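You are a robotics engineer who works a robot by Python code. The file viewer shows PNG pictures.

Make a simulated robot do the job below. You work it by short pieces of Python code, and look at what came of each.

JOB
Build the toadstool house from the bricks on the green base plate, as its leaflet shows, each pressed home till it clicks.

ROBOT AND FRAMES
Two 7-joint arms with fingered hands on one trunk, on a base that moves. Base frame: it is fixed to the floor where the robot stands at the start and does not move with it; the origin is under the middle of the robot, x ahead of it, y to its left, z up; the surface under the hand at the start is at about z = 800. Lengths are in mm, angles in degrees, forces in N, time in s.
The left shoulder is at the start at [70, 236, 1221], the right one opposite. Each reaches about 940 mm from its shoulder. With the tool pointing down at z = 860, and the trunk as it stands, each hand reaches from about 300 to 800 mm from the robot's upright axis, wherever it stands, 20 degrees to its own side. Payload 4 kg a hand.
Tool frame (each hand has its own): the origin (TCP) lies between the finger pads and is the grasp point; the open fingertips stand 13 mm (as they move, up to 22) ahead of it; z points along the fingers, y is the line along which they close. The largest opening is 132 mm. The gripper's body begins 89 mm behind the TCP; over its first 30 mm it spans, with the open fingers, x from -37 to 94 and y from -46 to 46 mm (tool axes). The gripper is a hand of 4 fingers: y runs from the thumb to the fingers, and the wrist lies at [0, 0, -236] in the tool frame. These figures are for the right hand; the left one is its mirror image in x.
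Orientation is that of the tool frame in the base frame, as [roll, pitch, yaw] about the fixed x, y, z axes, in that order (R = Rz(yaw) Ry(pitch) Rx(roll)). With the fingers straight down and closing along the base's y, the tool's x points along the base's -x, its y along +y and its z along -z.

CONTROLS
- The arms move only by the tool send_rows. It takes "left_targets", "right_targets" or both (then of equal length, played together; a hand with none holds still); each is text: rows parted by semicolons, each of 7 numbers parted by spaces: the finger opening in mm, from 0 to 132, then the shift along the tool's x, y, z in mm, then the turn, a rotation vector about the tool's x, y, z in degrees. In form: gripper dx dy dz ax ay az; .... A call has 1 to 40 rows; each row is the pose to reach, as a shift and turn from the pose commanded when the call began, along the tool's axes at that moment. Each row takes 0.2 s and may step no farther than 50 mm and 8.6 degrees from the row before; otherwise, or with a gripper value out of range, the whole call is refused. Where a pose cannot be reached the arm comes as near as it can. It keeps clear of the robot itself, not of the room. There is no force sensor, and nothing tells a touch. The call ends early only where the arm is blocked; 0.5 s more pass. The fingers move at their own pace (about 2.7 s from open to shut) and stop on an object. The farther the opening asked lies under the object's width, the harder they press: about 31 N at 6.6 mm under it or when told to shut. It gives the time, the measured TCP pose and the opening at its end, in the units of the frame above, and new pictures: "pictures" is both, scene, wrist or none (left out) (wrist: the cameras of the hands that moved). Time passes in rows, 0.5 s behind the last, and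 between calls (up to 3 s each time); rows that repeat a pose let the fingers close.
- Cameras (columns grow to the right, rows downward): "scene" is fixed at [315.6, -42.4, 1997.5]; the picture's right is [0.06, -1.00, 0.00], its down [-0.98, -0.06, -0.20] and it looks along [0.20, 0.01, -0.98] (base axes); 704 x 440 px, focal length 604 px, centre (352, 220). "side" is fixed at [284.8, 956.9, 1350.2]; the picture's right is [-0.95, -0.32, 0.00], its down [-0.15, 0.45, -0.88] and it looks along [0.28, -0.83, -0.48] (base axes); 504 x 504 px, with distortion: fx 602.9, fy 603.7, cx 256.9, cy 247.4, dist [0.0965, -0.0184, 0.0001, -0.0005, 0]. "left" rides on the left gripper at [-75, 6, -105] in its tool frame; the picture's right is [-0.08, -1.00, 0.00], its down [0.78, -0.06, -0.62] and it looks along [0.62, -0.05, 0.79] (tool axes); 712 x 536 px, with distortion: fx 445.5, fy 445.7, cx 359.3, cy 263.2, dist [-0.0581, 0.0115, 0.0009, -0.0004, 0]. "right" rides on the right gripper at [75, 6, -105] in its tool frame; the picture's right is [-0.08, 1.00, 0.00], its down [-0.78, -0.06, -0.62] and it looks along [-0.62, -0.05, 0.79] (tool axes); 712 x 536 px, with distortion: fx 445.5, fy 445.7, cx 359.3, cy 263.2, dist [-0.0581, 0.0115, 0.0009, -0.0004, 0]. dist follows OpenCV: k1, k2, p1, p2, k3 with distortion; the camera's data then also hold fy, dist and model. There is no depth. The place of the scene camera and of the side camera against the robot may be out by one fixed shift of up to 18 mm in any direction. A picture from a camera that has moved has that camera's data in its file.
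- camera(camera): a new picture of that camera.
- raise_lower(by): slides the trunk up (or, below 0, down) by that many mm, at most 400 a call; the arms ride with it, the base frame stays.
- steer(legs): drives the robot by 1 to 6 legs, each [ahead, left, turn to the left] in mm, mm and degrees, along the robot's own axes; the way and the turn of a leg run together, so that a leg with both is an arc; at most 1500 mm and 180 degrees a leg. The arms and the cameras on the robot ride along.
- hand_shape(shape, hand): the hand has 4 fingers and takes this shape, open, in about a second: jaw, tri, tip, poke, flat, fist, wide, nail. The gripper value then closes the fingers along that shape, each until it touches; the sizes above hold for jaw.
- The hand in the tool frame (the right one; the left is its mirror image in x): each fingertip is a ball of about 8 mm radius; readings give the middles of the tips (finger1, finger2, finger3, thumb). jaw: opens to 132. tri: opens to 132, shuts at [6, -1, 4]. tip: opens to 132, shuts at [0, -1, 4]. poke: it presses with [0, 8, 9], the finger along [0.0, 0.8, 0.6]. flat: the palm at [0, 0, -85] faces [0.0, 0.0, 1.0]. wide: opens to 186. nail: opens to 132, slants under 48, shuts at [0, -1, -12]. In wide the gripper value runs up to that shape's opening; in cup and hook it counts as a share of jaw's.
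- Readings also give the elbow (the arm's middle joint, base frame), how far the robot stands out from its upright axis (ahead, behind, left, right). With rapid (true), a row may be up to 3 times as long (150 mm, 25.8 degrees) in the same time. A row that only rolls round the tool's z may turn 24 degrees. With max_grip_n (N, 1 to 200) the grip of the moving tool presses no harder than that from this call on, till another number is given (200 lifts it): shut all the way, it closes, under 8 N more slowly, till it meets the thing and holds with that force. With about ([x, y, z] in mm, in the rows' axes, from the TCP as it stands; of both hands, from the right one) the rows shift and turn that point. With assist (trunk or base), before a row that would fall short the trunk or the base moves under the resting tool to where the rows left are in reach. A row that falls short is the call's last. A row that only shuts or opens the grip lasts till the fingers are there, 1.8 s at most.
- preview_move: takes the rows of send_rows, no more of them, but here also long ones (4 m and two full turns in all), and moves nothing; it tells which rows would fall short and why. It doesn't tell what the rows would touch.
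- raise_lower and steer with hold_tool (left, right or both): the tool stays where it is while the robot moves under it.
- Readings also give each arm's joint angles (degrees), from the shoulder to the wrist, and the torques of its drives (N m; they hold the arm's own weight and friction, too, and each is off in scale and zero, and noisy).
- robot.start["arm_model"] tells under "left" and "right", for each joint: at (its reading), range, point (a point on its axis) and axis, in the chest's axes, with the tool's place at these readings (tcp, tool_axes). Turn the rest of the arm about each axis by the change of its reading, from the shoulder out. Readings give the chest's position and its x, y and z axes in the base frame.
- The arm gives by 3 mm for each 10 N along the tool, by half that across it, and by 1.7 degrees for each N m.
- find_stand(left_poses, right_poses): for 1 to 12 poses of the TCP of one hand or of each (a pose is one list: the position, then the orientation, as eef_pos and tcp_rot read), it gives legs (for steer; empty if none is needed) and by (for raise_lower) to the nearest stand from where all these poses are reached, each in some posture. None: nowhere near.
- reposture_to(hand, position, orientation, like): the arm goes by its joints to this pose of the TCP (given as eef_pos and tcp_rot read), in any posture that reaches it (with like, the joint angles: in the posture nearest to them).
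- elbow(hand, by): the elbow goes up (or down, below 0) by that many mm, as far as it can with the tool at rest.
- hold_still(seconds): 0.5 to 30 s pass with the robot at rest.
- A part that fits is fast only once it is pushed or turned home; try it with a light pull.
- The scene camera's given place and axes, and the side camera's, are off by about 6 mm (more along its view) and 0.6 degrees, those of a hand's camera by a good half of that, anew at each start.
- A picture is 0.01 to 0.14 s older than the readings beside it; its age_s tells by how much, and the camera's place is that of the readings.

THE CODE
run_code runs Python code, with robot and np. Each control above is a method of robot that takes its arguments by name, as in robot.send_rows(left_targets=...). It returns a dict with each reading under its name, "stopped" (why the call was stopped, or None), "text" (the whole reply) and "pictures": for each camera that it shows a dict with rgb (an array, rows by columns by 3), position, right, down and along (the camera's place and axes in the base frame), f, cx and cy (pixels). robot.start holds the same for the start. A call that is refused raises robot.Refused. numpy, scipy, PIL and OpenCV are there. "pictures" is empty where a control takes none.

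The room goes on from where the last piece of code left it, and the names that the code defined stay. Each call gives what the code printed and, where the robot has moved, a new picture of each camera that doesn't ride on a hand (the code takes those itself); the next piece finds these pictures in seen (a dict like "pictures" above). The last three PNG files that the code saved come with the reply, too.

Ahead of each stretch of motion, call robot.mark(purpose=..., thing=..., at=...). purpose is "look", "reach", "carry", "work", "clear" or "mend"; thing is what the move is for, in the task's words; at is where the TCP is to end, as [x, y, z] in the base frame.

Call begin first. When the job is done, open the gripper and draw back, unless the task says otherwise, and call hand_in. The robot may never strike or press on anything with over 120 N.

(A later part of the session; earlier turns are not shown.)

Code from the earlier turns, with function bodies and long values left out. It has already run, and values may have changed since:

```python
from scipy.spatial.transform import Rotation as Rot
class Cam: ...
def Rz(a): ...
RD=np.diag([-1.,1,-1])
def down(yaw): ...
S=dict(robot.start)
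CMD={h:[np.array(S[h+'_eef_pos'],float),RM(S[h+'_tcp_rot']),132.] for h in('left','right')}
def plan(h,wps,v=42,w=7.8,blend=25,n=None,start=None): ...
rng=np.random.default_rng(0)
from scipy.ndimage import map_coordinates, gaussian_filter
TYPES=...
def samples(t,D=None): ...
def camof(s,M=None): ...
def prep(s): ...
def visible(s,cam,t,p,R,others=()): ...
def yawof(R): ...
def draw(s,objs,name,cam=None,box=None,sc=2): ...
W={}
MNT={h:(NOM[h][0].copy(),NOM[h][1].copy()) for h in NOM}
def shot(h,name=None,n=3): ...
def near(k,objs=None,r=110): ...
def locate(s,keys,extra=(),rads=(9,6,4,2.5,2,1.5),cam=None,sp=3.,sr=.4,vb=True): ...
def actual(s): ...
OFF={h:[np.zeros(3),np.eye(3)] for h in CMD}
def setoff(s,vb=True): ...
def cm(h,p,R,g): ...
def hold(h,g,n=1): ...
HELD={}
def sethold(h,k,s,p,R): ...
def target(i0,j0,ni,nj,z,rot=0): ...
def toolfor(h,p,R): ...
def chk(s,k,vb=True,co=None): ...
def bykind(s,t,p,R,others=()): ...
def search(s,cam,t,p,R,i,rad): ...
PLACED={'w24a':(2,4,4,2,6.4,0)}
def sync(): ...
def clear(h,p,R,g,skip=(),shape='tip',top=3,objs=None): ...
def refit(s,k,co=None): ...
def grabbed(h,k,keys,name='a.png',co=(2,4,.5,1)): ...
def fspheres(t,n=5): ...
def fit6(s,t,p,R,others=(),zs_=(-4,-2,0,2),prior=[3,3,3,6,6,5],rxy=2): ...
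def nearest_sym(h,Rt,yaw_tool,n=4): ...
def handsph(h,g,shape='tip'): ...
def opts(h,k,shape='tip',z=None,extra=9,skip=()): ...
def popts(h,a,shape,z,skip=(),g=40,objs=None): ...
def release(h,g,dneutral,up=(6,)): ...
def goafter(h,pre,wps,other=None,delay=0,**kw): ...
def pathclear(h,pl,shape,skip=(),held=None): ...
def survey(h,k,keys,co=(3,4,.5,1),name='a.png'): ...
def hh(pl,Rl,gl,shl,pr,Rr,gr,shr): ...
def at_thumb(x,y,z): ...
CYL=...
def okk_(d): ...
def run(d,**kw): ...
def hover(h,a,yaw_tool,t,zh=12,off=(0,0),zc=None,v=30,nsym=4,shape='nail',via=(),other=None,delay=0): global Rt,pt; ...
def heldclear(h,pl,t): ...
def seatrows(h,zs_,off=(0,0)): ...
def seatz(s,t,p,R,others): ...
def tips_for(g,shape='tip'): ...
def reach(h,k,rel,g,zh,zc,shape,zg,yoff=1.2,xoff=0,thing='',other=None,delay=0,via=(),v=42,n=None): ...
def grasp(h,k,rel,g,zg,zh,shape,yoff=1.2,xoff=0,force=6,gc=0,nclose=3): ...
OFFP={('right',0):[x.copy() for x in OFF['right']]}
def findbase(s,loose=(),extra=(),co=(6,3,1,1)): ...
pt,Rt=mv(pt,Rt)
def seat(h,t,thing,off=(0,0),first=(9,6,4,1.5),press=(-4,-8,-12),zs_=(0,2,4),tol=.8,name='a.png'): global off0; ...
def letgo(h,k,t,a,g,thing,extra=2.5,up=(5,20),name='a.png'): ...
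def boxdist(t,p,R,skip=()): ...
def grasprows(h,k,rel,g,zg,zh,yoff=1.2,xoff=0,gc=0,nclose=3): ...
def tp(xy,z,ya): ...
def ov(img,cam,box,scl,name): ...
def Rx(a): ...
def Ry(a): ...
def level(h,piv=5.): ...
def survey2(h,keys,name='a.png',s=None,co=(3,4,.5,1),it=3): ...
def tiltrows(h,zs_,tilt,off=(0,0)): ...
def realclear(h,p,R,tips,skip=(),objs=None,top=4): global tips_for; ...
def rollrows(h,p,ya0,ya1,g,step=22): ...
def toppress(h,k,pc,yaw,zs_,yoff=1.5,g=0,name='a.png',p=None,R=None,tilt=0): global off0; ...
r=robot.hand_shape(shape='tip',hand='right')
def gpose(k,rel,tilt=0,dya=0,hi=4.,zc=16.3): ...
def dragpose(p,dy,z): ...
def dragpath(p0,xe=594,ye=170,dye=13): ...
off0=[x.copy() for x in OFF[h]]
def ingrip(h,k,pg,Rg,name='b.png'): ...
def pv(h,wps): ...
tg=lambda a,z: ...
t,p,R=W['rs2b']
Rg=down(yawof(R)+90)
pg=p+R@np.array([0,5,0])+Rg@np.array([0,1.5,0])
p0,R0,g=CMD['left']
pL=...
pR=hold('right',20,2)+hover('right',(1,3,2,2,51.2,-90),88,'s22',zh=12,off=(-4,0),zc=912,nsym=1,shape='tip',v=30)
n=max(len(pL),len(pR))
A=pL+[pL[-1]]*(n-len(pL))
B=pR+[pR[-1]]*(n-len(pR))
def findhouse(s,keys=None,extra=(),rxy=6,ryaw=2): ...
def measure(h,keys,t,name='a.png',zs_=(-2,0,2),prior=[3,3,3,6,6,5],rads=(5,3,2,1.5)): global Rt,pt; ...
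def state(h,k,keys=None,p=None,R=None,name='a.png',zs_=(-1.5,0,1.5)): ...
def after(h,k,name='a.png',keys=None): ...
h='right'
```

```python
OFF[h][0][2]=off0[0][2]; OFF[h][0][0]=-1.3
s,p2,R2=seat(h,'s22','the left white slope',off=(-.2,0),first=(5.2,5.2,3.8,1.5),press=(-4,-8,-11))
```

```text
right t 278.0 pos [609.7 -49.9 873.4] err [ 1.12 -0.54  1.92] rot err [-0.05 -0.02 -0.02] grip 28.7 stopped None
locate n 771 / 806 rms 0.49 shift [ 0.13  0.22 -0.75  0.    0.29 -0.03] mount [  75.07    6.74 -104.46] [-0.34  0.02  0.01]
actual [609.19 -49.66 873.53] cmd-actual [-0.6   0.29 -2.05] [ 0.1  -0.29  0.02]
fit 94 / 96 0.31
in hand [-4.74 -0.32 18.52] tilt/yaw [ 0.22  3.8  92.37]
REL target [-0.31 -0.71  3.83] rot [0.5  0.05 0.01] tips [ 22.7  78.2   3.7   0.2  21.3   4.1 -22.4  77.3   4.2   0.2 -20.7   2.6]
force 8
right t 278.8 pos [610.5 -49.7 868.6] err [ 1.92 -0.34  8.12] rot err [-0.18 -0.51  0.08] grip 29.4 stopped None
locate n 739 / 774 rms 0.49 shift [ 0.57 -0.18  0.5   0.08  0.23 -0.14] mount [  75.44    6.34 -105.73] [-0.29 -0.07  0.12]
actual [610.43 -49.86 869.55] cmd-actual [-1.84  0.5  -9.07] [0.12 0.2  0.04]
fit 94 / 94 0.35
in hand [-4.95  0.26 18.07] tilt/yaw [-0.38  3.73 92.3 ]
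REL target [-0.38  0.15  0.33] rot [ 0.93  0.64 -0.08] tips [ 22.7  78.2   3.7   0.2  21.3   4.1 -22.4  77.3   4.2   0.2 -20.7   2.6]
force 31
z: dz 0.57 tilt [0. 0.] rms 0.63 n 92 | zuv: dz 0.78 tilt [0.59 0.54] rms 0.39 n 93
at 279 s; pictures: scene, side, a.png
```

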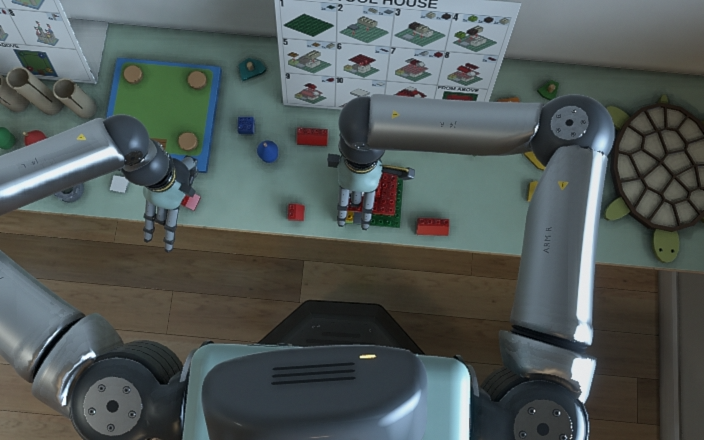

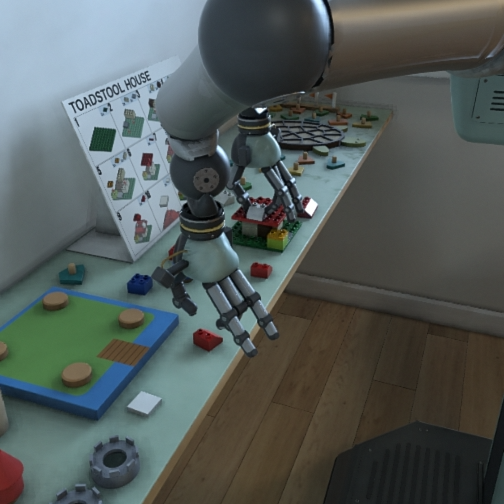

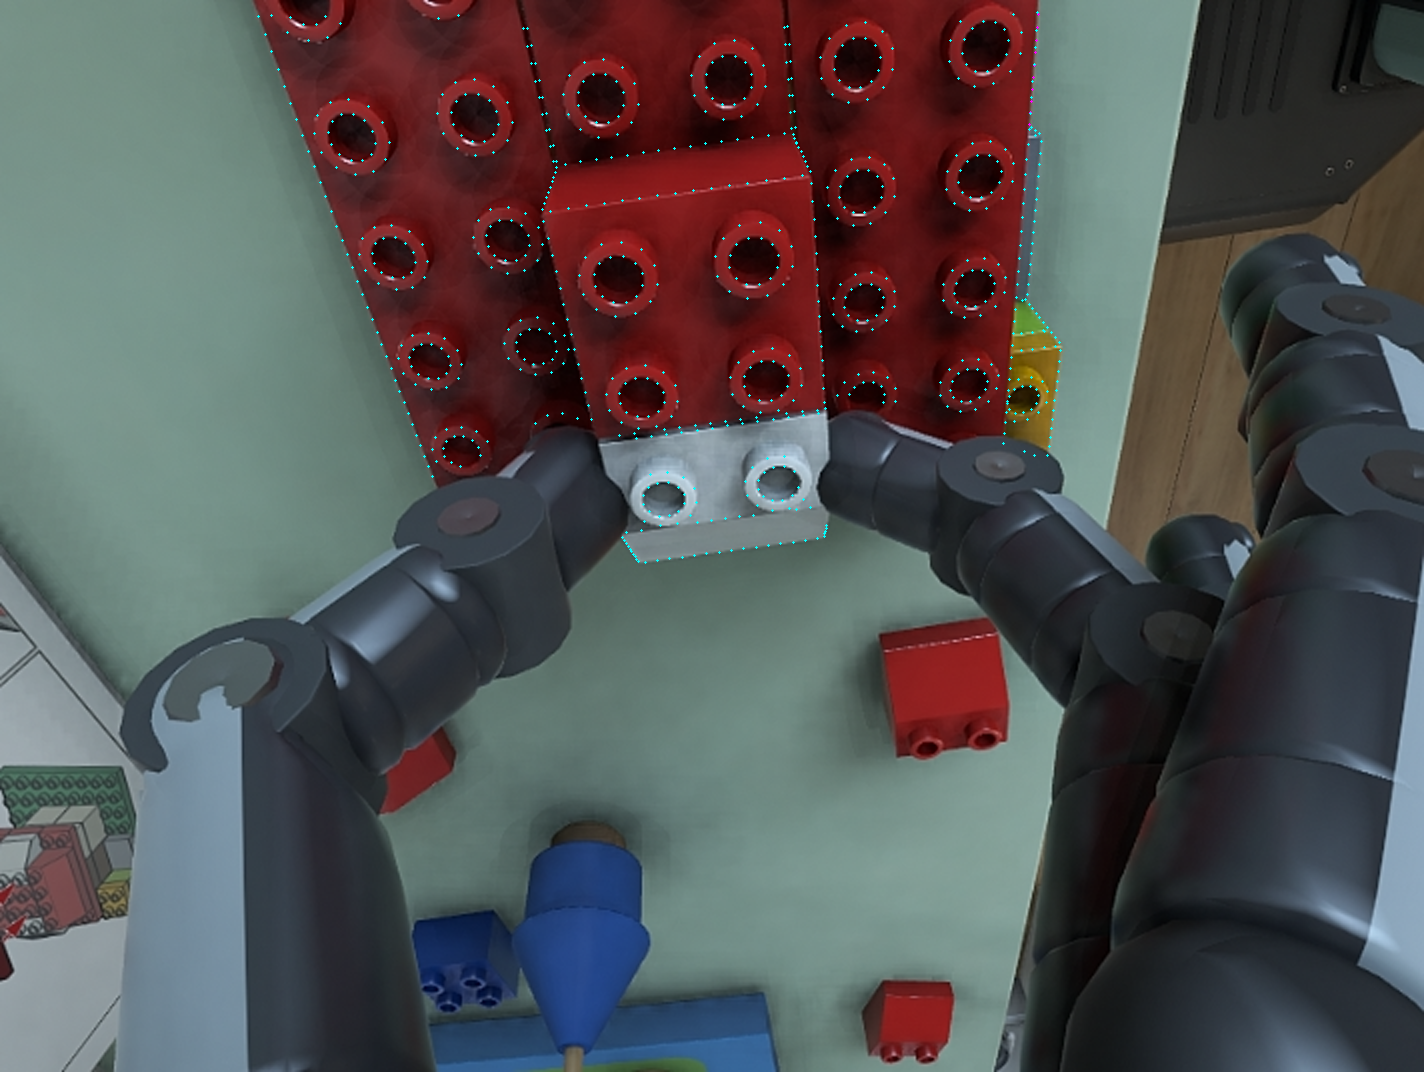

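```python
W['ws2']=['s22',pt.copy(),Rt.copy()]; PLACED['ws2']=(1,3,2,2,51.2,-90); sync()
dn=off0[0][2]-OFF[h][0][2]+1.8; OFF[h]=[np.array([-.7,.3,.2]),off0[1].copy()]
yb=yawof(W['base'][2]); Rh=down(yb+180); pc=pt+Rt@np.array([0,6.5,0])+Rh@np.array([0,1,0])
q=cm(h,np.r_[pc[:2],892.5],Rh,36)
pl=release(h,38,dn,up=(9,19))+[q,(q[0],q[1],0)]
robot.mark(purpose='work',thing='press the left white slope home from above',at=[float(pc[0]),float(pc[1]),887.])
run({h:pl},max_grip_n=15)
s,p2,R2=state(h,'ws2')
```

```text
right t 283.2 pos [609.1 -50.9 892.6] err [ 1.52  0.43 -0.1 ] rot err [-0.06 -0.25 -0.22] grip 0.0 stopped None
locate n 917 / 937 rms 0.45 shift [ 1.37 -1.32  0.29  0.02  0.22 -0.17] mount [  76.58    5.49 -105.49] [-0.27 -0.01  0.15]
actual [609.93 -52.19 892.44] cmd-actual [-2.35  0.86  0.26] [0.08 0.01 0.3 ]
ws2 n 43 0.54 REL [-0.67  0.16  0.12] rot [1.5  1.13 0.27] tips [ 23.2  98.9  -8.6  -1.    6.1   6.2 -22.9 101.  -11.3  -0.1  -8.6   4.3]
at 283 s; pictures: scene, side, a.png
```

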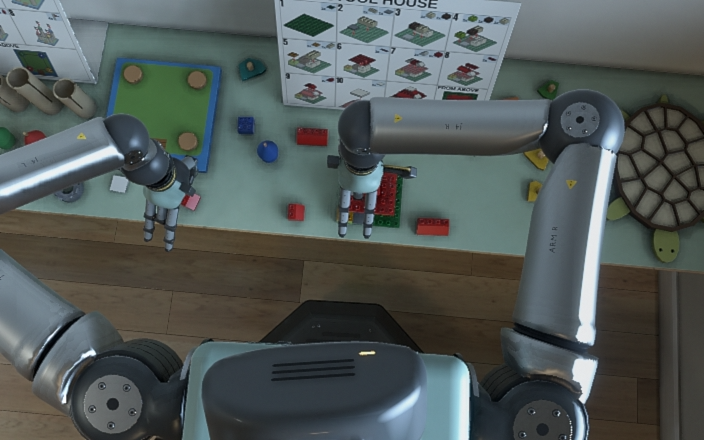

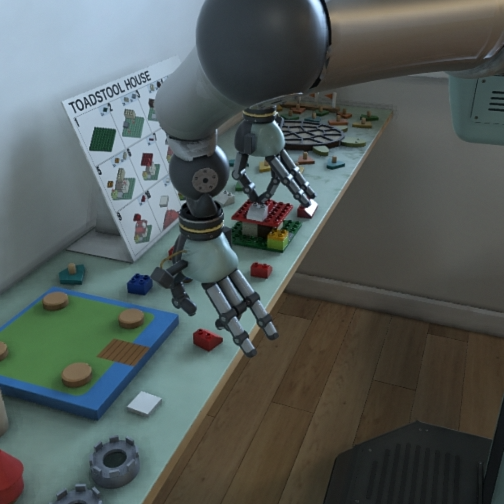

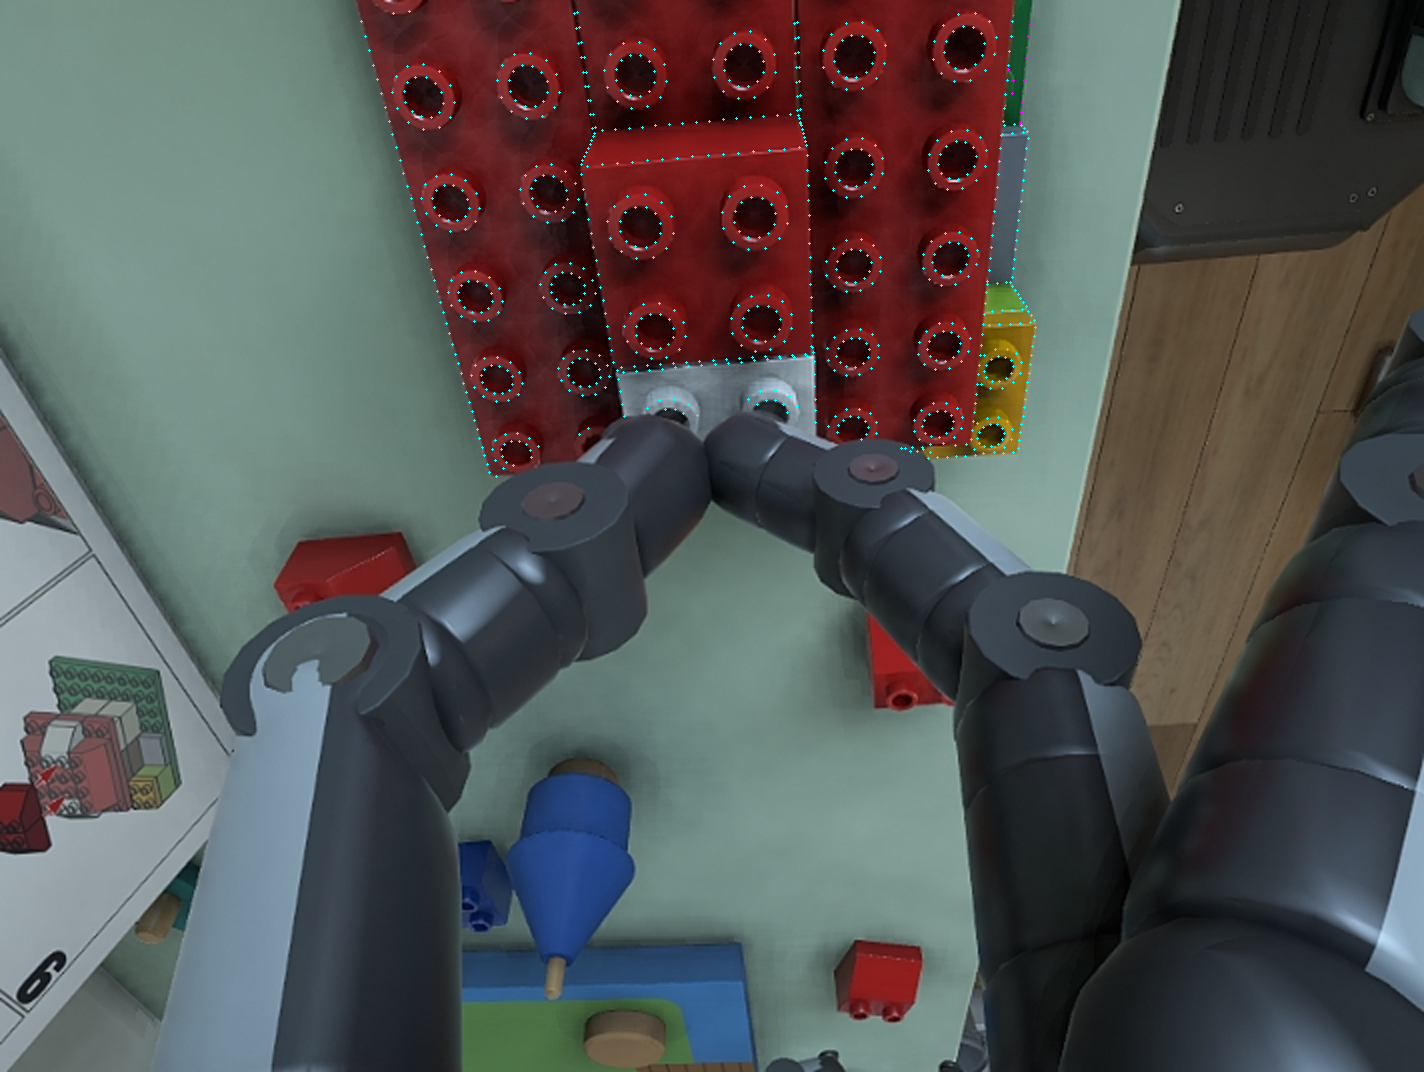

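```python
OFF[h][0][0]=-1.8
pc=W['ws2'][1]+W['ws2'][2]@np.array([0,6,0])
s,p2,R2=toppress(h,'ws2',pc,yb+180,(889,885,881,878),yoff=0.3)
```

```text
right t 284.5 pos [610.4 -50.7 887.2] err [ 3.2  -0.41  8.94] rot err [-0.2  -0.51 -0.05] grip 0.0 stopped None
locate n 889 / 906 rms 0.48 shift [ 0.97 -0.63  0.2   0.05  0.23 -0.15] mount [  75.91    5.91 -105.4 ] [-0.28 -0.05  0.13]
actual [610.74 -51.29 887.46] cmd-actual [-3.54  1.   -9.2 ] [0.13 0.26 0.16]
ws2 n 37 0.52 REL [-0.74  0.13 -0.16] rot [ 0.41  1.16 -0.08] tips [ 22.9  77.6   3.3   0.3   4.5   4.8 -23.1  85.7   0.8  -0.3  -7.4   1.4]
force 32
z: dz 0.14 tilt [0. 0.] rms 0.59 n 35 | zuv: dz -0.76 tilt [ 0.01 -1.03] rms 0.57 n 37
at 285 s; pictures: scene, side, a.png
```

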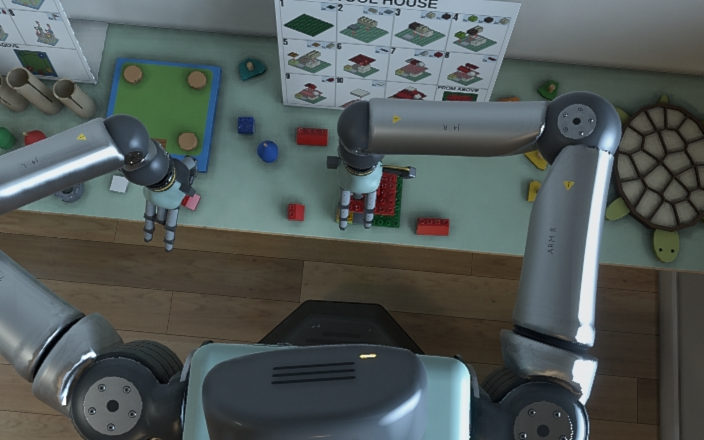

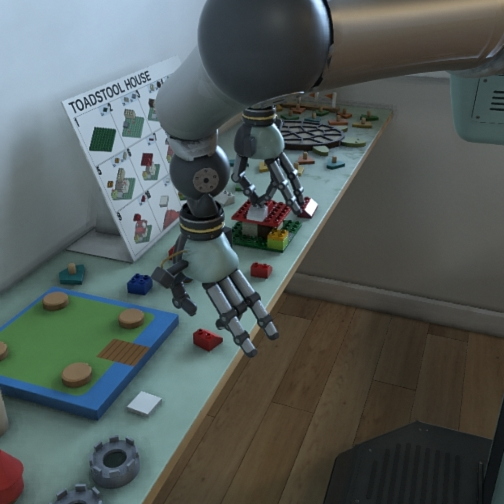

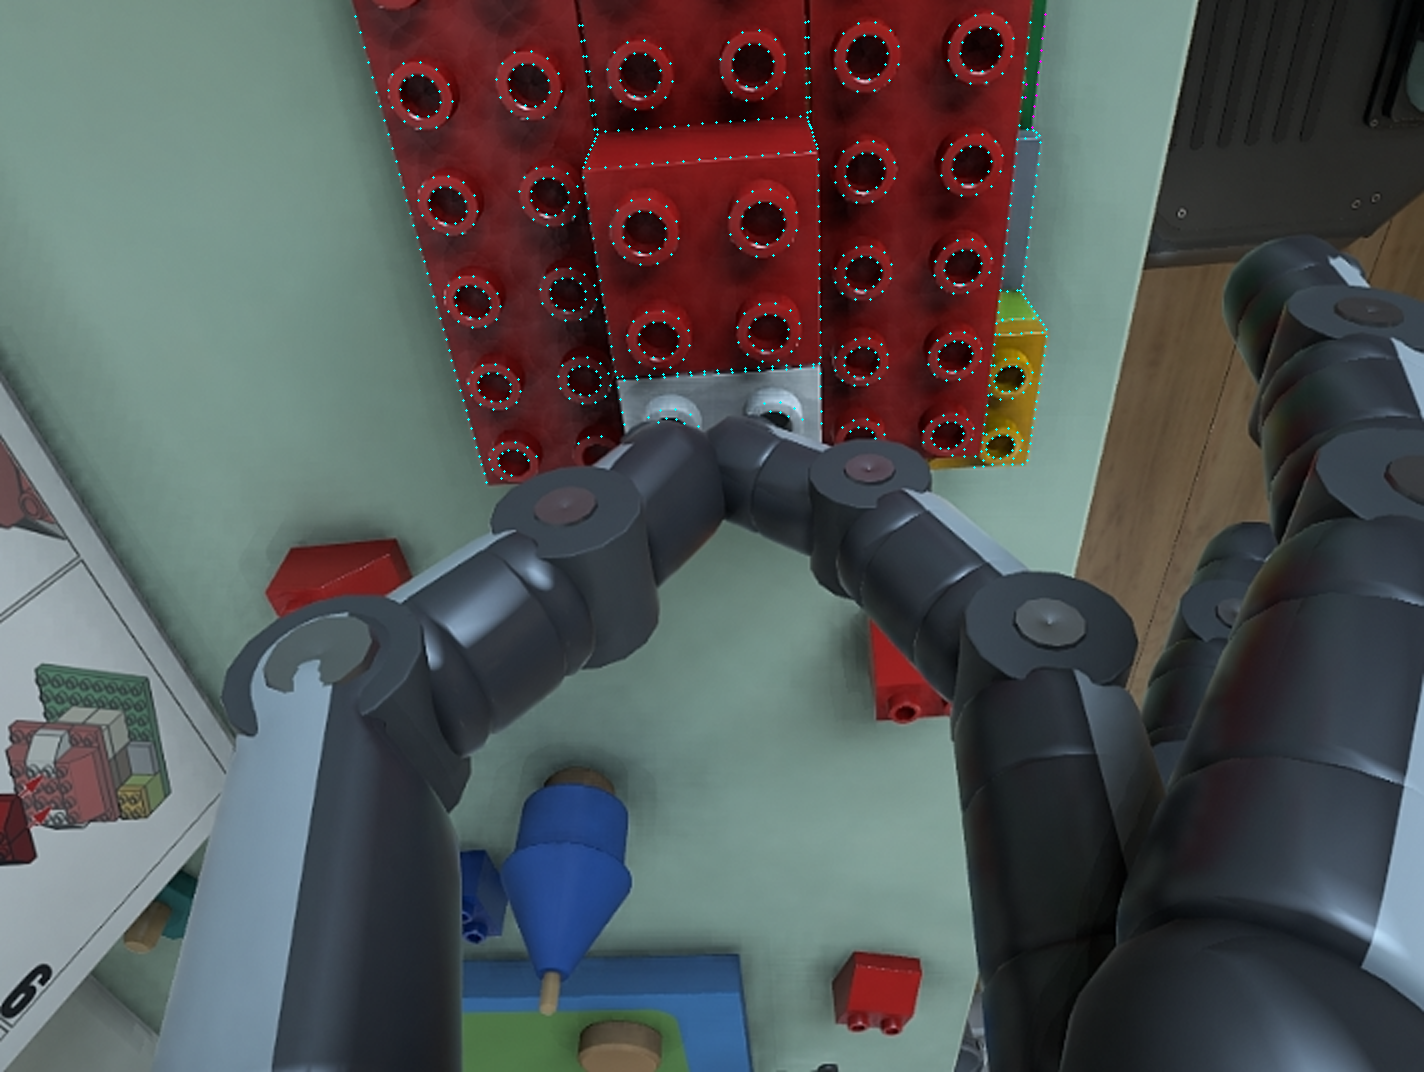

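```python
import inspect
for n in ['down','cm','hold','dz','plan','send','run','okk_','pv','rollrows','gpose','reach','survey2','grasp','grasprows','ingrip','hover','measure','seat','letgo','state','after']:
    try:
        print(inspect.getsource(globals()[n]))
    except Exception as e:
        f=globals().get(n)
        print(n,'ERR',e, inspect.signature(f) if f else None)
```

```text
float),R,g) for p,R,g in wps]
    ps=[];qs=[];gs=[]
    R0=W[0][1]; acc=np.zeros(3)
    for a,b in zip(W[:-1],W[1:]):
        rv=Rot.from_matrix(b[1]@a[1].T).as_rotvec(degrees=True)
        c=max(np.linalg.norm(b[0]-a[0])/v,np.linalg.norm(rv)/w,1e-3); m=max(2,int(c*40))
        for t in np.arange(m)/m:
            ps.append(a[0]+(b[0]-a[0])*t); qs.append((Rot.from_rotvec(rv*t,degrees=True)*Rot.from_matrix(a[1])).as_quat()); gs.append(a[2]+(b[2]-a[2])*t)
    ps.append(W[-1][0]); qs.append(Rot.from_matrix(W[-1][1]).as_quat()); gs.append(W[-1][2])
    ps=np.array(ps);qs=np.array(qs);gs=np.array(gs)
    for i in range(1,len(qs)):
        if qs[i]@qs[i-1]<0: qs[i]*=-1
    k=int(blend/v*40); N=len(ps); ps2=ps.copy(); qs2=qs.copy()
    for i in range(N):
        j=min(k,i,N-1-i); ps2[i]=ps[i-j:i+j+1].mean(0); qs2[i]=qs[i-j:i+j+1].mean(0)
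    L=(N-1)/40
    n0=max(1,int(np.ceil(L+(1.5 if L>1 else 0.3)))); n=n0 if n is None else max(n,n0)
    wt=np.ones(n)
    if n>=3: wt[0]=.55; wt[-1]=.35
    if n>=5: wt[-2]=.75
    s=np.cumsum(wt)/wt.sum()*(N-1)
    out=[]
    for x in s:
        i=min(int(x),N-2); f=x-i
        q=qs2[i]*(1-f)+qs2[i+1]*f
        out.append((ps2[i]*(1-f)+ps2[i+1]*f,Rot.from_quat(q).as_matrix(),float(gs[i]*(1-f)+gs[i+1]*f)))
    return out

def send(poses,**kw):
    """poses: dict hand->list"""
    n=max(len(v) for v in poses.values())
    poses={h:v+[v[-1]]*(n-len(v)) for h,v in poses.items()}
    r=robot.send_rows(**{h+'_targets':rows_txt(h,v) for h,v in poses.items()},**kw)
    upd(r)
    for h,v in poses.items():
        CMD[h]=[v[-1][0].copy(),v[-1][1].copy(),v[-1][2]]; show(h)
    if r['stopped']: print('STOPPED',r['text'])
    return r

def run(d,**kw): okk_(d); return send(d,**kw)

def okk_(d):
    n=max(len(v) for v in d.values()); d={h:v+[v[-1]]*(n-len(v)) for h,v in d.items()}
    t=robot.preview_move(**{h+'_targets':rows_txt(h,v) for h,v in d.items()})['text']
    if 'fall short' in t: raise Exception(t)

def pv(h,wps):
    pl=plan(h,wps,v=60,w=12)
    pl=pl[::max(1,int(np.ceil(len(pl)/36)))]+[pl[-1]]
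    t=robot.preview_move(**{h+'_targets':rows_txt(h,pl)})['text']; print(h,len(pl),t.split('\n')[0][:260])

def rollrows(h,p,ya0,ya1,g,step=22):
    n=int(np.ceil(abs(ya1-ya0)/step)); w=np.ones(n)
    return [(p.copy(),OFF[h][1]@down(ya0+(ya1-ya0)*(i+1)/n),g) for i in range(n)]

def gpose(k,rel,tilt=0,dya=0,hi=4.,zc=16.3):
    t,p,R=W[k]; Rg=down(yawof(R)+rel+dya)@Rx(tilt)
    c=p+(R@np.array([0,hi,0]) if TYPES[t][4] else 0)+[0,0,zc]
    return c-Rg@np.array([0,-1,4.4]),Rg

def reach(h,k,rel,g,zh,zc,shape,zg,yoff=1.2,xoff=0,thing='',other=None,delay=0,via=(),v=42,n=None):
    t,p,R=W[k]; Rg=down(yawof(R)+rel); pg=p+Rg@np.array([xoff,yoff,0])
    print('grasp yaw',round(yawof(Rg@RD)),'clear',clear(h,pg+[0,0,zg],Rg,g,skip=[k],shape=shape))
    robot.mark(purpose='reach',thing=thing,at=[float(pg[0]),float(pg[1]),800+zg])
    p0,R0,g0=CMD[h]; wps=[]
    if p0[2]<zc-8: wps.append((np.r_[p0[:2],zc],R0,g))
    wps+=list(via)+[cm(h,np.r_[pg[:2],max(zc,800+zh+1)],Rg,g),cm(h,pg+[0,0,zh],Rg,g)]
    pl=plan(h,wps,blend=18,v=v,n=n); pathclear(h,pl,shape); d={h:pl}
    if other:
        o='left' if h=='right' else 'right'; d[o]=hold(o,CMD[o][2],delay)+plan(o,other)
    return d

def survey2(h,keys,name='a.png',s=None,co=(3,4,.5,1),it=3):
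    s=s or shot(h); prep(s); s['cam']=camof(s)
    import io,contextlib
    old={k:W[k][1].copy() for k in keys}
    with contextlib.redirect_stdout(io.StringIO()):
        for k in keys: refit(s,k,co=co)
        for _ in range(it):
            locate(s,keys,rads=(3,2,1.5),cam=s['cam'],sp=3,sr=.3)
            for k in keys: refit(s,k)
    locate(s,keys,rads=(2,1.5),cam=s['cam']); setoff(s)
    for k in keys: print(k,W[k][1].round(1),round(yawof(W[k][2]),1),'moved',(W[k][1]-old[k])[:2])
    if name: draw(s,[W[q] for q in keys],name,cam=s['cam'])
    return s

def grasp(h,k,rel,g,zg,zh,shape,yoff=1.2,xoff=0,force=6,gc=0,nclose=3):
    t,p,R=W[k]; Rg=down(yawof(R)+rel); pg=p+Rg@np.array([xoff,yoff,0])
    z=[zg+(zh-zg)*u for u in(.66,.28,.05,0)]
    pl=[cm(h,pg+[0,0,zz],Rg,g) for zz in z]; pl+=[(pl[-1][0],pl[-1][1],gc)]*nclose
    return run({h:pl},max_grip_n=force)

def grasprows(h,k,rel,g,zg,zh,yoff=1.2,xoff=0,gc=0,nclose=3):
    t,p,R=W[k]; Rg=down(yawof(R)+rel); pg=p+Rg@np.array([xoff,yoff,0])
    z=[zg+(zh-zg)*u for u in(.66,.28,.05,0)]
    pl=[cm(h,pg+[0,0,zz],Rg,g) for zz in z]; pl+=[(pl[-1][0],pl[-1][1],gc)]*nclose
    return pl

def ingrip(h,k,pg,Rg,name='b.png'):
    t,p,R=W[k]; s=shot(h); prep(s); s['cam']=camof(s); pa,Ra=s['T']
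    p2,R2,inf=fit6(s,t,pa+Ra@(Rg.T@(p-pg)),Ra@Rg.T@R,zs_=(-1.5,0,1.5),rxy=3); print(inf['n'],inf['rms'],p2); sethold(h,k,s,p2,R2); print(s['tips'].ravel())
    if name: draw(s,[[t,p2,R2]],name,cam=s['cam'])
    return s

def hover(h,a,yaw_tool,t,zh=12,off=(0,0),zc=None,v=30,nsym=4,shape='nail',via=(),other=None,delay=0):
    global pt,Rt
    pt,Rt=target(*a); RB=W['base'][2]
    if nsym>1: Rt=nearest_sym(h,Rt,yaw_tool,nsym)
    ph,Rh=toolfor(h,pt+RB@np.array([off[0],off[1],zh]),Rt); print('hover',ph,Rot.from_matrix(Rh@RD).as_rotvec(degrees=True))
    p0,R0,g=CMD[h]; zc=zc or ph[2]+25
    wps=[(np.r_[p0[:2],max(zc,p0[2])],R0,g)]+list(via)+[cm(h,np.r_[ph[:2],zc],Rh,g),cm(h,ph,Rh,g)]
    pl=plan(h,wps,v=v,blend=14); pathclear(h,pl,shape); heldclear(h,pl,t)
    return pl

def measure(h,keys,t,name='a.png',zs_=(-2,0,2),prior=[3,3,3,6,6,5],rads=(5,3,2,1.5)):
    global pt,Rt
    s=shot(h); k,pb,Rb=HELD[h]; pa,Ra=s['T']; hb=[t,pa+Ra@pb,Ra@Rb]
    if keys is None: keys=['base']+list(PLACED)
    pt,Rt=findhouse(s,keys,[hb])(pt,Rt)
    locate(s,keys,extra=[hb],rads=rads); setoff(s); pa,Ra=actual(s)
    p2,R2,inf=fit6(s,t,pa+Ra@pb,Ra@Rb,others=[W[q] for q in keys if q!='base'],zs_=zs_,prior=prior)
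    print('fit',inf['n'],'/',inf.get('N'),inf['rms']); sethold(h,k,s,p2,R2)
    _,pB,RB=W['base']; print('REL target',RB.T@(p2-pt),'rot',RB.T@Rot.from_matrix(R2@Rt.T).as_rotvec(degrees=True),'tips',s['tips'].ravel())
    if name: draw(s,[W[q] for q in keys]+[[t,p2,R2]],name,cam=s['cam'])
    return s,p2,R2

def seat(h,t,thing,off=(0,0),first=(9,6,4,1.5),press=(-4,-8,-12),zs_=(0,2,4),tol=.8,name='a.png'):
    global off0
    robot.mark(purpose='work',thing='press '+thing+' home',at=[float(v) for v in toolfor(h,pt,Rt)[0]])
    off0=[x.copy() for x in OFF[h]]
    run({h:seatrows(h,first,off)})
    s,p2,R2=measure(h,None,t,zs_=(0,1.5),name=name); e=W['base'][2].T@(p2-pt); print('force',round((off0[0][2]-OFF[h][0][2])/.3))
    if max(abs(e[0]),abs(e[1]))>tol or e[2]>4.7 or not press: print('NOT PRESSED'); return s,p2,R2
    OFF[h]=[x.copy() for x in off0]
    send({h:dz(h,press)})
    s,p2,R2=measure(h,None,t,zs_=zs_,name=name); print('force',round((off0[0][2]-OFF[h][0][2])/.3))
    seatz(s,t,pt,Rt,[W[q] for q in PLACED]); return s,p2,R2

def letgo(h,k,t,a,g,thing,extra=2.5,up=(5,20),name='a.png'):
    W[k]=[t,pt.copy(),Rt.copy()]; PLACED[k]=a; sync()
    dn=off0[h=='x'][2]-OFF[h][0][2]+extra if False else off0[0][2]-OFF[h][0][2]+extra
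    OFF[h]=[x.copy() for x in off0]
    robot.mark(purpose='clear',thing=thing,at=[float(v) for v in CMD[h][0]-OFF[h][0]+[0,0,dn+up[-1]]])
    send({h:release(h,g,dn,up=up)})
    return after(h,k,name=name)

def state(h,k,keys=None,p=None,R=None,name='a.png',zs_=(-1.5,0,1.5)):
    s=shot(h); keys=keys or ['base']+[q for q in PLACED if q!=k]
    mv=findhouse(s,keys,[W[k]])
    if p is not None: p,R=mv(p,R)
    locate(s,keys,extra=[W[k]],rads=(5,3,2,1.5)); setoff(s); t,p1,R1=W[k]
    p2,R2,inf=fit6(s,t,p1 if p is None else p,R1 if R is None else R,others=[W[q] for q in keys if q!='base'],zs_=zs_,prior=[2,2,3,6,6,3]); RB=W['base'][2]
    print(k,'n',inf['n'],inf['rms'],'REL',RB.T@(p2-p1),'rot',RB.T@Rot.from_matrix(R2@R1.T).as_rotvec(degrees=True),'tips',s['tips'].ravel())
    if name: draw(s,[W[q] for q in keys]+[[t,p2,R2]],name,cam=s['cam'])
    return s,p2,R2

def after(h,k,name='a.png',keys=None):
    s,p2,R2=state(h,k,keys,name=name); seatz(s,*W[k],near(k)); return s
at 285 s; pictures: none, as the robot has not moved
```

```python
for k,v in W.items(): print(k,v[0],v[1].round(1),round(yawof(v[2]),1))
print(PLACED); print(CYL); print(TYPES)
for h in CMD: print(h,CMD[h][0],yawof(CMD[h][1]@RD),CMD[h][2],OFF[h][0])
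print(off0, OFFP)
print(S.keys() if hasattr(S,'keys') else S)
from PIL import Image
s=shot('right'); Image.fromarray(s['rgb']).save('a.png')
r=robot.camera(camera='scene'); Image.fromarray(r['pictures']['scene']['rgb']).resize((1408,880)).save('b.png')
r=robot.camera(camera='side'); Image.fromarray(r['pictures']['side']['rgb']).resize((1008,1008)).save('c.png')
```

```text
base base [608.5 -77.1 800. ] -91.7
rs4b s24 [ 547.5 -204.1  800. ] -88.7
ws1 s22 [ 734.6 -192.   800. ] 151.2
rs2a s22 [560.6  72.  800. ] 0.6
rs4a s24 [724.2  51.  800. ] -89.6
wtile t22 [598.5 439.6 800. ] -96.6
rs2b s22 [572.7 290.5 800. ] -19.3
blue b22 [739.3 190.4 800. ] -87.2
w24a b24 [624.5 -77.6 806.4] -91.7
gtile t22 [561.  -59.7 806.4] -91.7
br_a b22 [593.  -60.7 806.4] -91.7
w22a b22 [592.  -92.7 806.4] -91.7
lime b22 [562.  -27.7 806.4] -91.7
br_b b22 [593.  -60.7 825.6] -91.7
w22b b22 [625.  -61.6 825.6] -91.7
yel p22 [562.  -27.7 825.6] -91.7
w24b b24 [608.  -93.1 825.6] -1.7
p3 p26 [640.5 -78.1 844.8] -91.7
p2 p26 [576.5 -76.2 844.8] -91.7
p1 p26 [608.5 -77.1 844.8] -91.7
r22 b22 [608.5 -77.1 851.2] -91.7
ws2 s22 [609.5 -45.2 851.2] 178.3
{'w24a': (2, 4, 4, 2, 6.4, 0), 'gtile': (2, 0, 2, 2, 6.4, 0), 'br_a': (2, 2, 2, 2, 6.4, 0), 'w22a': (4, 2, 2, 2, 6.4, 0), 'lime': (0, 0, 2, 2, 6.4, 0), 'br_b': (2, 2, 2, 2, 25.6, 0), 'w22b': (2, 4, 2, 2, 25.6, 0), 'yel': (0, 0, 2, 2, 25.6, 0), 'w24b': (4, 2, 2, 4, 25.6, 90), 'p3': (1, 5, 6, 2, 44.8, 0), 'p2': (1, 1, 6, 2, 44.8, 0), 'p1': (1, 3, 6, 2, 44.8, 0), 'r22': (3, 3, 2, 2, 51.2, 0), 'ws2': (1, 3, 2, 2, 51.2, -90)}
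[('puz', np.float64(723.9198240163927), np.float64(-284.2348795793185), 27, 813), ('knob', np.float64(726.0258488611123), np.float64(-285.48244119088577), 7.5, 827), ('puz', np.float64(811.8202356099473), np.float64(-355.74525234601055), 27, 813), ('knob', np.float64(814.378966437123), np.float64(-357.3611077228999), 7.5, 827), ('puz', np.float64(855.3019667227753), np.float64(-441.8722943071043), 27, 813), ('knob', np.float64(858.0846377960256), np.float64(-443.9317224322911), 7.5, 827), ('puz', np.float64(785.2596802667124), np.float64(-425.10749618574306), 27, 813), ('knob', np.float64(787.6816185341804), np.float64(-427.0805820030087), 7.5, 827), ('puz', np.float64(706.5232355733676), np.float64(-419.06428524674726), 27, 813), ('knob', np.float64(708.5396642544322), np.float64(-421.0062472308507), 7.5, 827), ('puz', np.float64(707.4316305779292), np.float64(-501.72506018544476), 27, 813), ('knob', np.float64(709.4527376882019), np.float64(-504.0927428988462), 7.5, 827), ('puz', np.float64(634.3266830141465), np.float64(-421.320758047021), 27, 813), ('knob', np.float64(635.9712839567086), np.float64(-423.27434135026743), 7.5, 827), ('puz', np.float64(628.5496862926698), np.float64(-496.8906062659436), 27, 813), ('knob', np.float64(630.1645344624175), np.float64(-499.2333905042231), 7.5, 827), ('puz', np.float64(551.519954245749), np.float64(-492.16966925828496), 27, 813), ('knob', np.float64(552.7380827654696), np.float64(-494.48813965789844), 7.5, 827), ('puz', 869, 192, 27, 811.5), ('knob', 869, 192.5, 7, 826), ('turtle', np.float64(704.9006268633648), np.float64(-688.9335879627629), 125, 825), ('foot', np.float64(806.2116067962384), np.float64(-586.5963813810315), 25, 813), ('foot', np.float64(609.8620989000774), np.float64(-582.3401922636194), 25, 813), ('redtower',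 673, 611, 21.5, 842), ('redtower', 673, 611, 13, 858), ('redtower', 673, 611, 6, 879), ('tower', 679, 135.5, 21.5, 842), ('tower', 679, 135.5, 13, 858), ('tower', 679, 135.5, 6, 879), ('grey', 581, 539, 29, 830), ('grey', 584, 612, 29, 830), ('tube', 760, 533, 21.5, 905), ('tube', 763, 608, 21.5, 938), ('peg', 698, 440, 19, 827), ('peg', 832, 435, 19, 827), ('peg', 693, 302, 19, 827), ('peg', 828, 299, 19, 827)]
{'base': (8, 8, 'hb', 1, 0), 'b24': (4, 2, 'H', 1, 0), 'b22': (2, 2, 'H', 1, 0), 'p22': (2, 2, 'h', 1, 0), 'p26': (6, 2, 'h', 1, 0), 't22': (2, 2, 'h', 0, 0), 's22': (2, 2, 'H', 1, 1), 's24': (4, 2, 'H', 1, 1)}
left [574.43 295.73 841.  ] 70.66296581907261 41.0 [ 1.5  0.  -1. ]
right [607.2  -50.29 878.26] 88.5537193703801 0 [-3.54  1.   -9.2 ]
[array([-1.8 ,  0.86,  0.26]), array([[ 1.  , -0.01,  0.  ],
       [ 0.01,  1.  , -0.  ],
       [-0.  ,  0.  ,  1.  ]])] {('right', 0): [array([-0.28, -0.13,  0.18]), array([[ 1.  , -0.  ,  0.  ],
       [ 0.  ,  1.  , -0.01],
       [-0.  ,  0.01,  1.  ]])], ('right', 90): [array([-1.56,  0.58, -0.23]), array([[ 1.  ,  0.  , -0.  ],
       [-0.  ,  1.  , -0.01],
       [ 0.  ,  0.01,  1.  ]])], ('left', 177): [array([ 1.36, -0.08, -1.61]), array([[ 1.  , -0.01,  0.  ],
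       [ 0.01,  1.  , -0.  ],
       [-0.  ,  0.  ,  1.  ]])], ('left', 90): [array([ 1.19,  0.67, -1.78]), array([[ 1.,  0., -0.],
       [-0.,  1., -0.],
       [ 0.,  0.,  1.]])], ('right', 177): [array([-0.55, -0.98,  0.07]), array([[ 1.  ,  0.  ,  0.  ],
       [-0.  ,  1.  , -0.01],
       [-0.  ,  0.01,  1.  ]])]}
dict_keys(['stopped', 'text', 'clock', 'left_eef_pos', 'left_tcp_rot', 'left_grip_width', 'left_shape', 'left_fingertips', 'left_joint angles', 'left_joint torques', 'left_elbow', 'right_eef_pos', 'right_tcp_rot', 'right_grip_width', 'right_shape', 'right_fingertips', 'right_joint angles', 'right_joint torques', 'right_elbow', 'trunk travel left (down, up)', 'robot x, y, heading', 'stands out', 'chest position', 'chest axes', 'pictures', 'arm_model', 'right hand out of reach, approached as far as the arm can', "right joints allow a turn about the tool's z of", 'taken', "left joints allow a turn about the tool's z of"])
Traceback (most recent call last):
  File "code166", line 7, in <module>
    s=shot('right'); Image.fromarray(s['rgb']).save('a.png')
                                     ~^^^^^^^
KeyError: 'rgb'
at 285 s; pictures: none, as the robot has not moved
```

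```python
r=robot.camera(camera='right'); Image.fromarray(r['pictures']['right']['rgb']).save('a.png')
r=robot.camera(camera='scene'); Image.fromarray(r['pictures']['scene']['rgb']).resize((1408,880)).save('b.png')
r=robot.camera(camera='side'); Image.fromarray(r['pictures']['side']['rgb']).resize((1008,1008)).save('c.png')
print(S['right_joint angles'],S['left_joint angles'])
```

```text
[98.8, 12.7, -111.7, 105.9, -68.7, 2.4, 3.6] [99.9, 61.8, -124.4, 119.4, -65.0, -8.2, -55.0]
at 285 s; pictures: a.png, b.png, c.png
```

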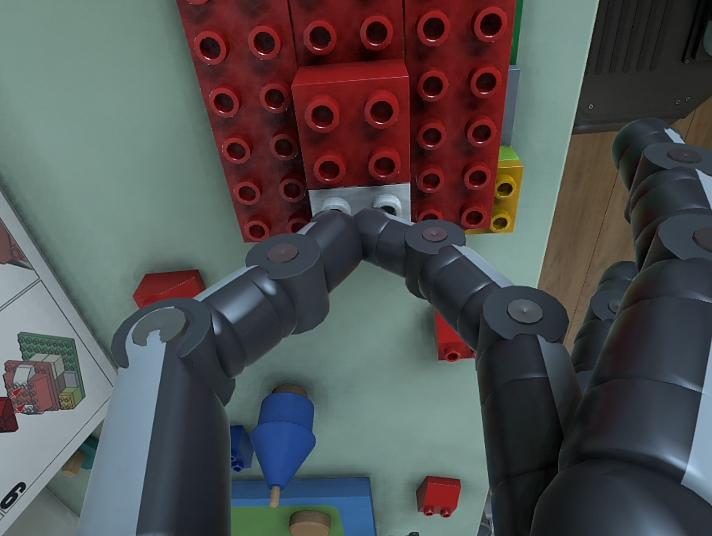

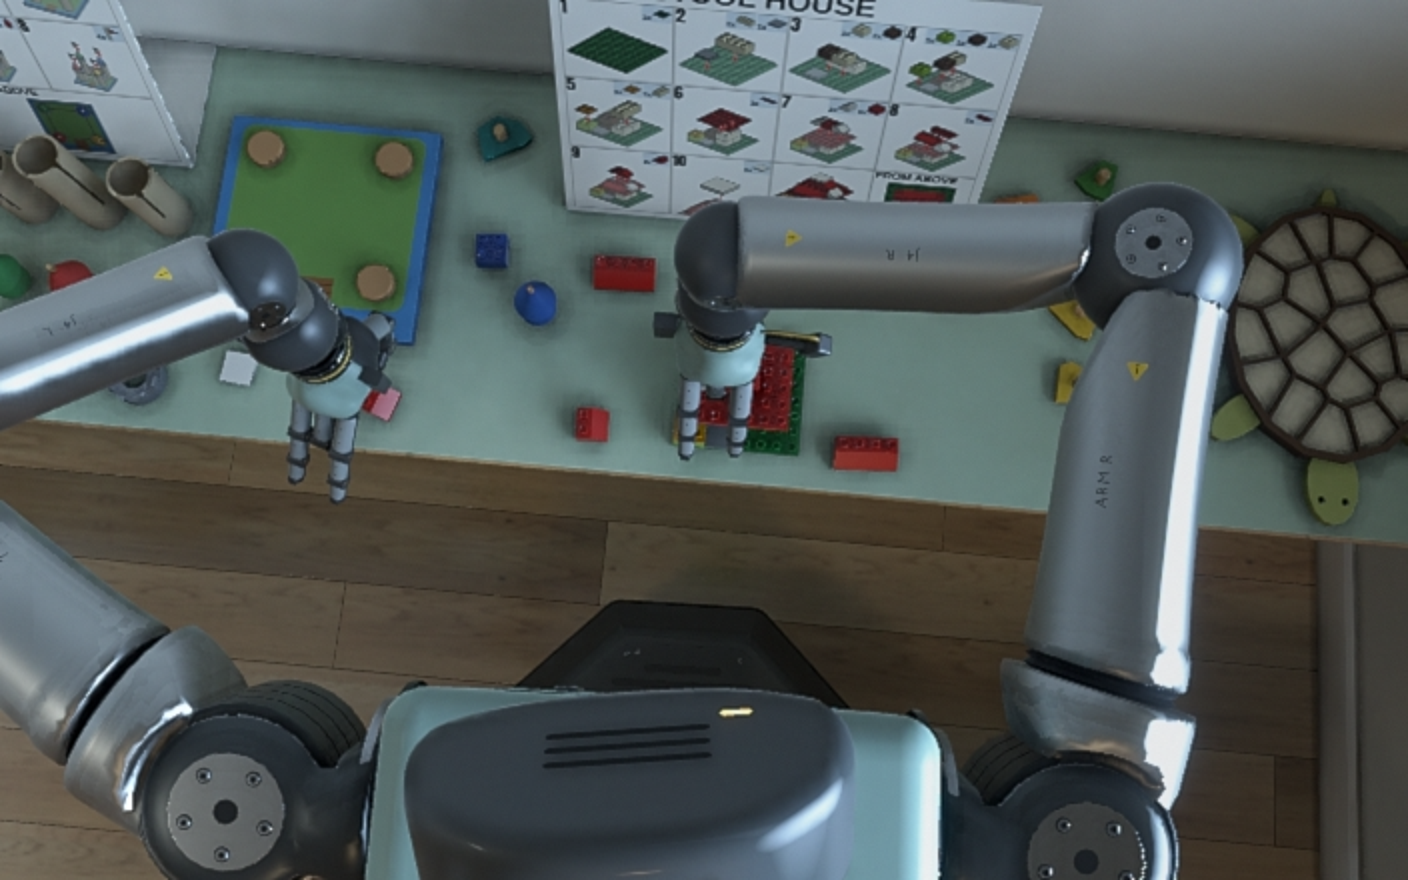

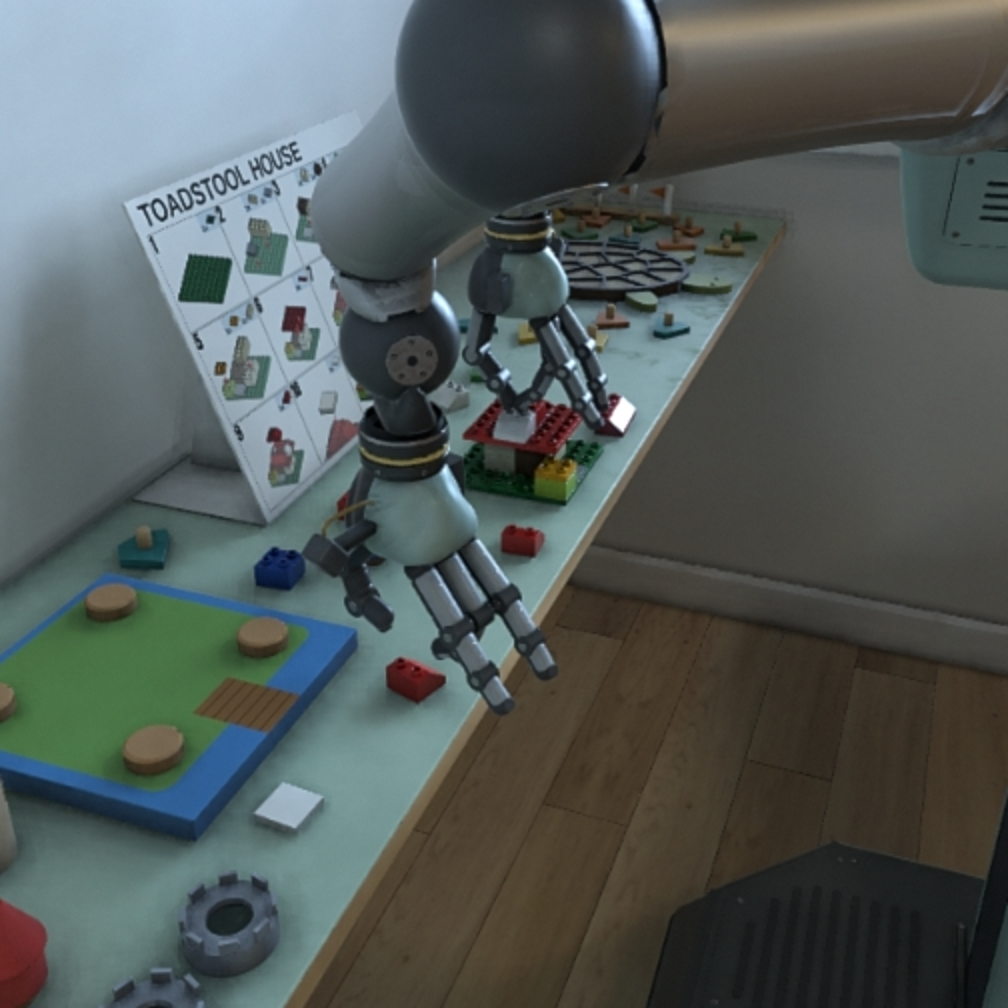

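```python
offp=[x.copy() for x in OFF['right']]
for rel in (90,270):
  for dya in (-8,-4,0,4,8):
    pg,Rg=gpose('ws1',rel,0,dya,4,18)
    print(rel,dya,round(yawof(Rg@RD),1),pg.round(1),clear('right',pg,Rg,42,skip=['ws1'],shape='tip'))
print(tips_for(42,'tip'))
print(S['right_fingertips'])
```

```text
90 -8 -126.8 [ 733.5 -196.1  822.4] [(-11.5, 'leaflet', 'f1'), (35.3, 'puz', 'f3'), (38.0, 'p3', 'th')]
90 -4 -122.8 [ 733.5 -196.1  822.4] [(-11.5, 'leaflet', 'f1'), (38.9, 'p3', 'th'), (40.0, 'puz', 'f3')]
90 0 -118.8 [ 733.5 -196.   822.4] [(-11.5, 'leaflet', 'f1'), (40.4, 'p3', 'th'), (41.7, 'base', 'th')]
90 4 -114.8 [ 733.6 -196.   822.4] [(-11.5, 'leaflet', 'f1'), (42.3, 'p3', 'th'), (42.7, 'base', 'th')]
90 8 -110.8 [ 733.6 -195.9  822.4] [(-11.5, 'leaflet', 'f1'), (43.9, 'base', 'th'), (44.6, 'p3', 'th')]
270 -8 53.2 [ 731.9 -194.9  822.4] [(2.2, 'p3', 'f3'), (7.4, 'base', 'f3'), (16.4, 'w24b', 'f3')]
270 -4 57.2 [ 731.8 -195.   822.4] [(-2.9, 'p3', 'f3'), (7.0, 'base', 'f3'), (13.0, 'w24b', 'f3')]
270 0 61.2 [ 731.8 -195.1  822.4] [(-4.9, 'p3', 'f3'), (6.7, 'base', 'f3'), (12.4, 'w24b', 'f3')]
270 4 65.2 [ 731.8 -195.1  822.4] [(-2.5, 'p3', 'f3'), (6.7, 'base', 'f3'), (11.0, 'leaflet', 'th')]
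270 8 69.2 [ 731.7 -195.2  822.4] [(3.0, 'p3', 'f3'), (7.5, 'base', 'f3'), (9.7, 'leaflet', 'th')]
[array([23., 92., -3.]), array([ 0. , 29.3,  5. ]), array([-23.,  92.,  -3.]), array([  0. , -30.6,   4. ]), array([ 23., 103., -12.]), array([-23., 103., -12.])]
[[22.9, 77.6, 3.3], [0.3, 4.5, 4.8], [-23.1, 85.7, 0.8], [-0.3, -7.4, 1.4]]
at 285 s; pictures: none, as the robot has not moved
```

```python
pg,Rg=gpose('ws1',270,0,8,4,18)
ptt,Rtt=target(5,3,2,2,51.2,90); print(ptt,yawof(Rtt))
pp=ptt+[0,4,22.4]
for ya in(-80,-84,-88,-92,-96):
    wps=[(np.r_[CMD['right'][0][:2],915],CMD['right'][1],30),(pg+[0,0,90],Rg,42),(pg,Rg,42),(pg+[0,0,90],Rg,20),((pg+pp)/2+[0,0,70],down(0),20),(pp+[0,0,40],down(ya),20),(pp,down(ya),20)]
    print(ya,end=' '); pv('right',wps)
print(S["right joints allow a turn about the tool's z of"])
```

```text
[ 607.53 -109.13  851.2 ] -1.7491057722170327
-80 right 23 every row is in reach
-84 right 23 every row is in reach
-88 right 23 every row is in reach
-92 right 24 every row is in reach
-96 right 24 right hand would fall short: row 21 (row 21: joint 5, 7 at its end (1 is at the shoulder); short by 3.0 mm and 3.0 degrees; another posture of the arm reaches the last pose; with assist the robot looks for a place from which the rows are in reach)
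[170.0, -190.0]
at 285 s; pictures: scene, side
```

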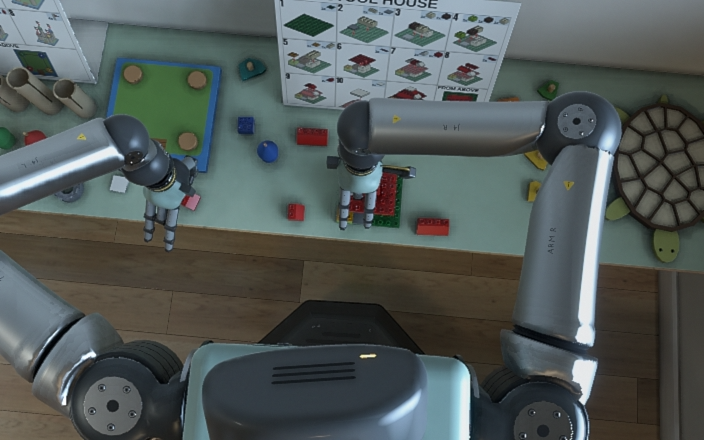

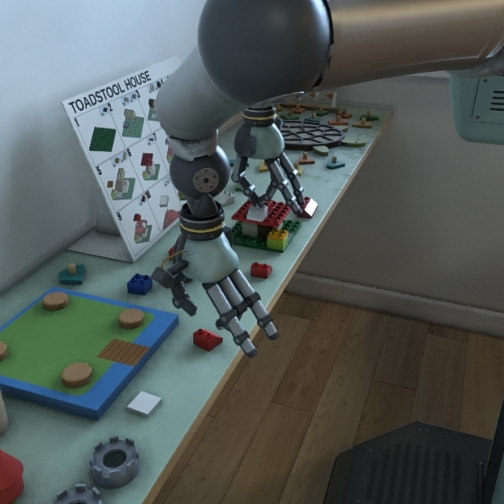

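```python
h='right'
p,R,g=CMD[h]; OFF[h]=[x.copy() for x in off0]
robot.mark(purpose='clear',thing='white slope',at=[609.,-51.,912.])
pl=[(p+[0.8,0,6],R,0),(p+[1.6,0,12],R,0),(p+[1.6,0,22],R,20),(p+[1.6,0,34],R,42),(p+[1.6,0,38],R,42)]
run({h:pl})
s=after(h,'ws2')
```

```text
right t 286.6 pos [608.4 -50.5 915.7] err [-0.4  -0.21 -0.56] rot err [-0.19 -0.21 -0.05] grip 40.8 stopped None
house moved [-1.59  1.42  0.  ] 0.15
locate n 1012 / 1026 rms 0.45 shift [ 0.36  0.08 -0.   -0.04  0.2  -0.01] mount [  75.21    6.54 -105.2 ] [-0.25  0.04 -0.01]
actual [607.79 -49.71 915.51] cmd-actual [ 1.01 -0.58  0.75] [ 0.22 -0.05 -0.06]
ws2 n 130 0.32 REL [-0.15  0.04 -0.19] rot [ 0.11  0.   -0.08] tips [ 22.4  98.   -7.7  -0.2  29.3   4.8 -22.8 101.2 -11.6  -0.1 -29.9   4. ]
z: dz 0.08 tilt [0. 0.] rms 0.34 n 130 | zuv: dz 0.05 tilt [ 0.03 -0.07] rms 0.33 n 130
at 287 s; pictures: scene, side, a.png
```

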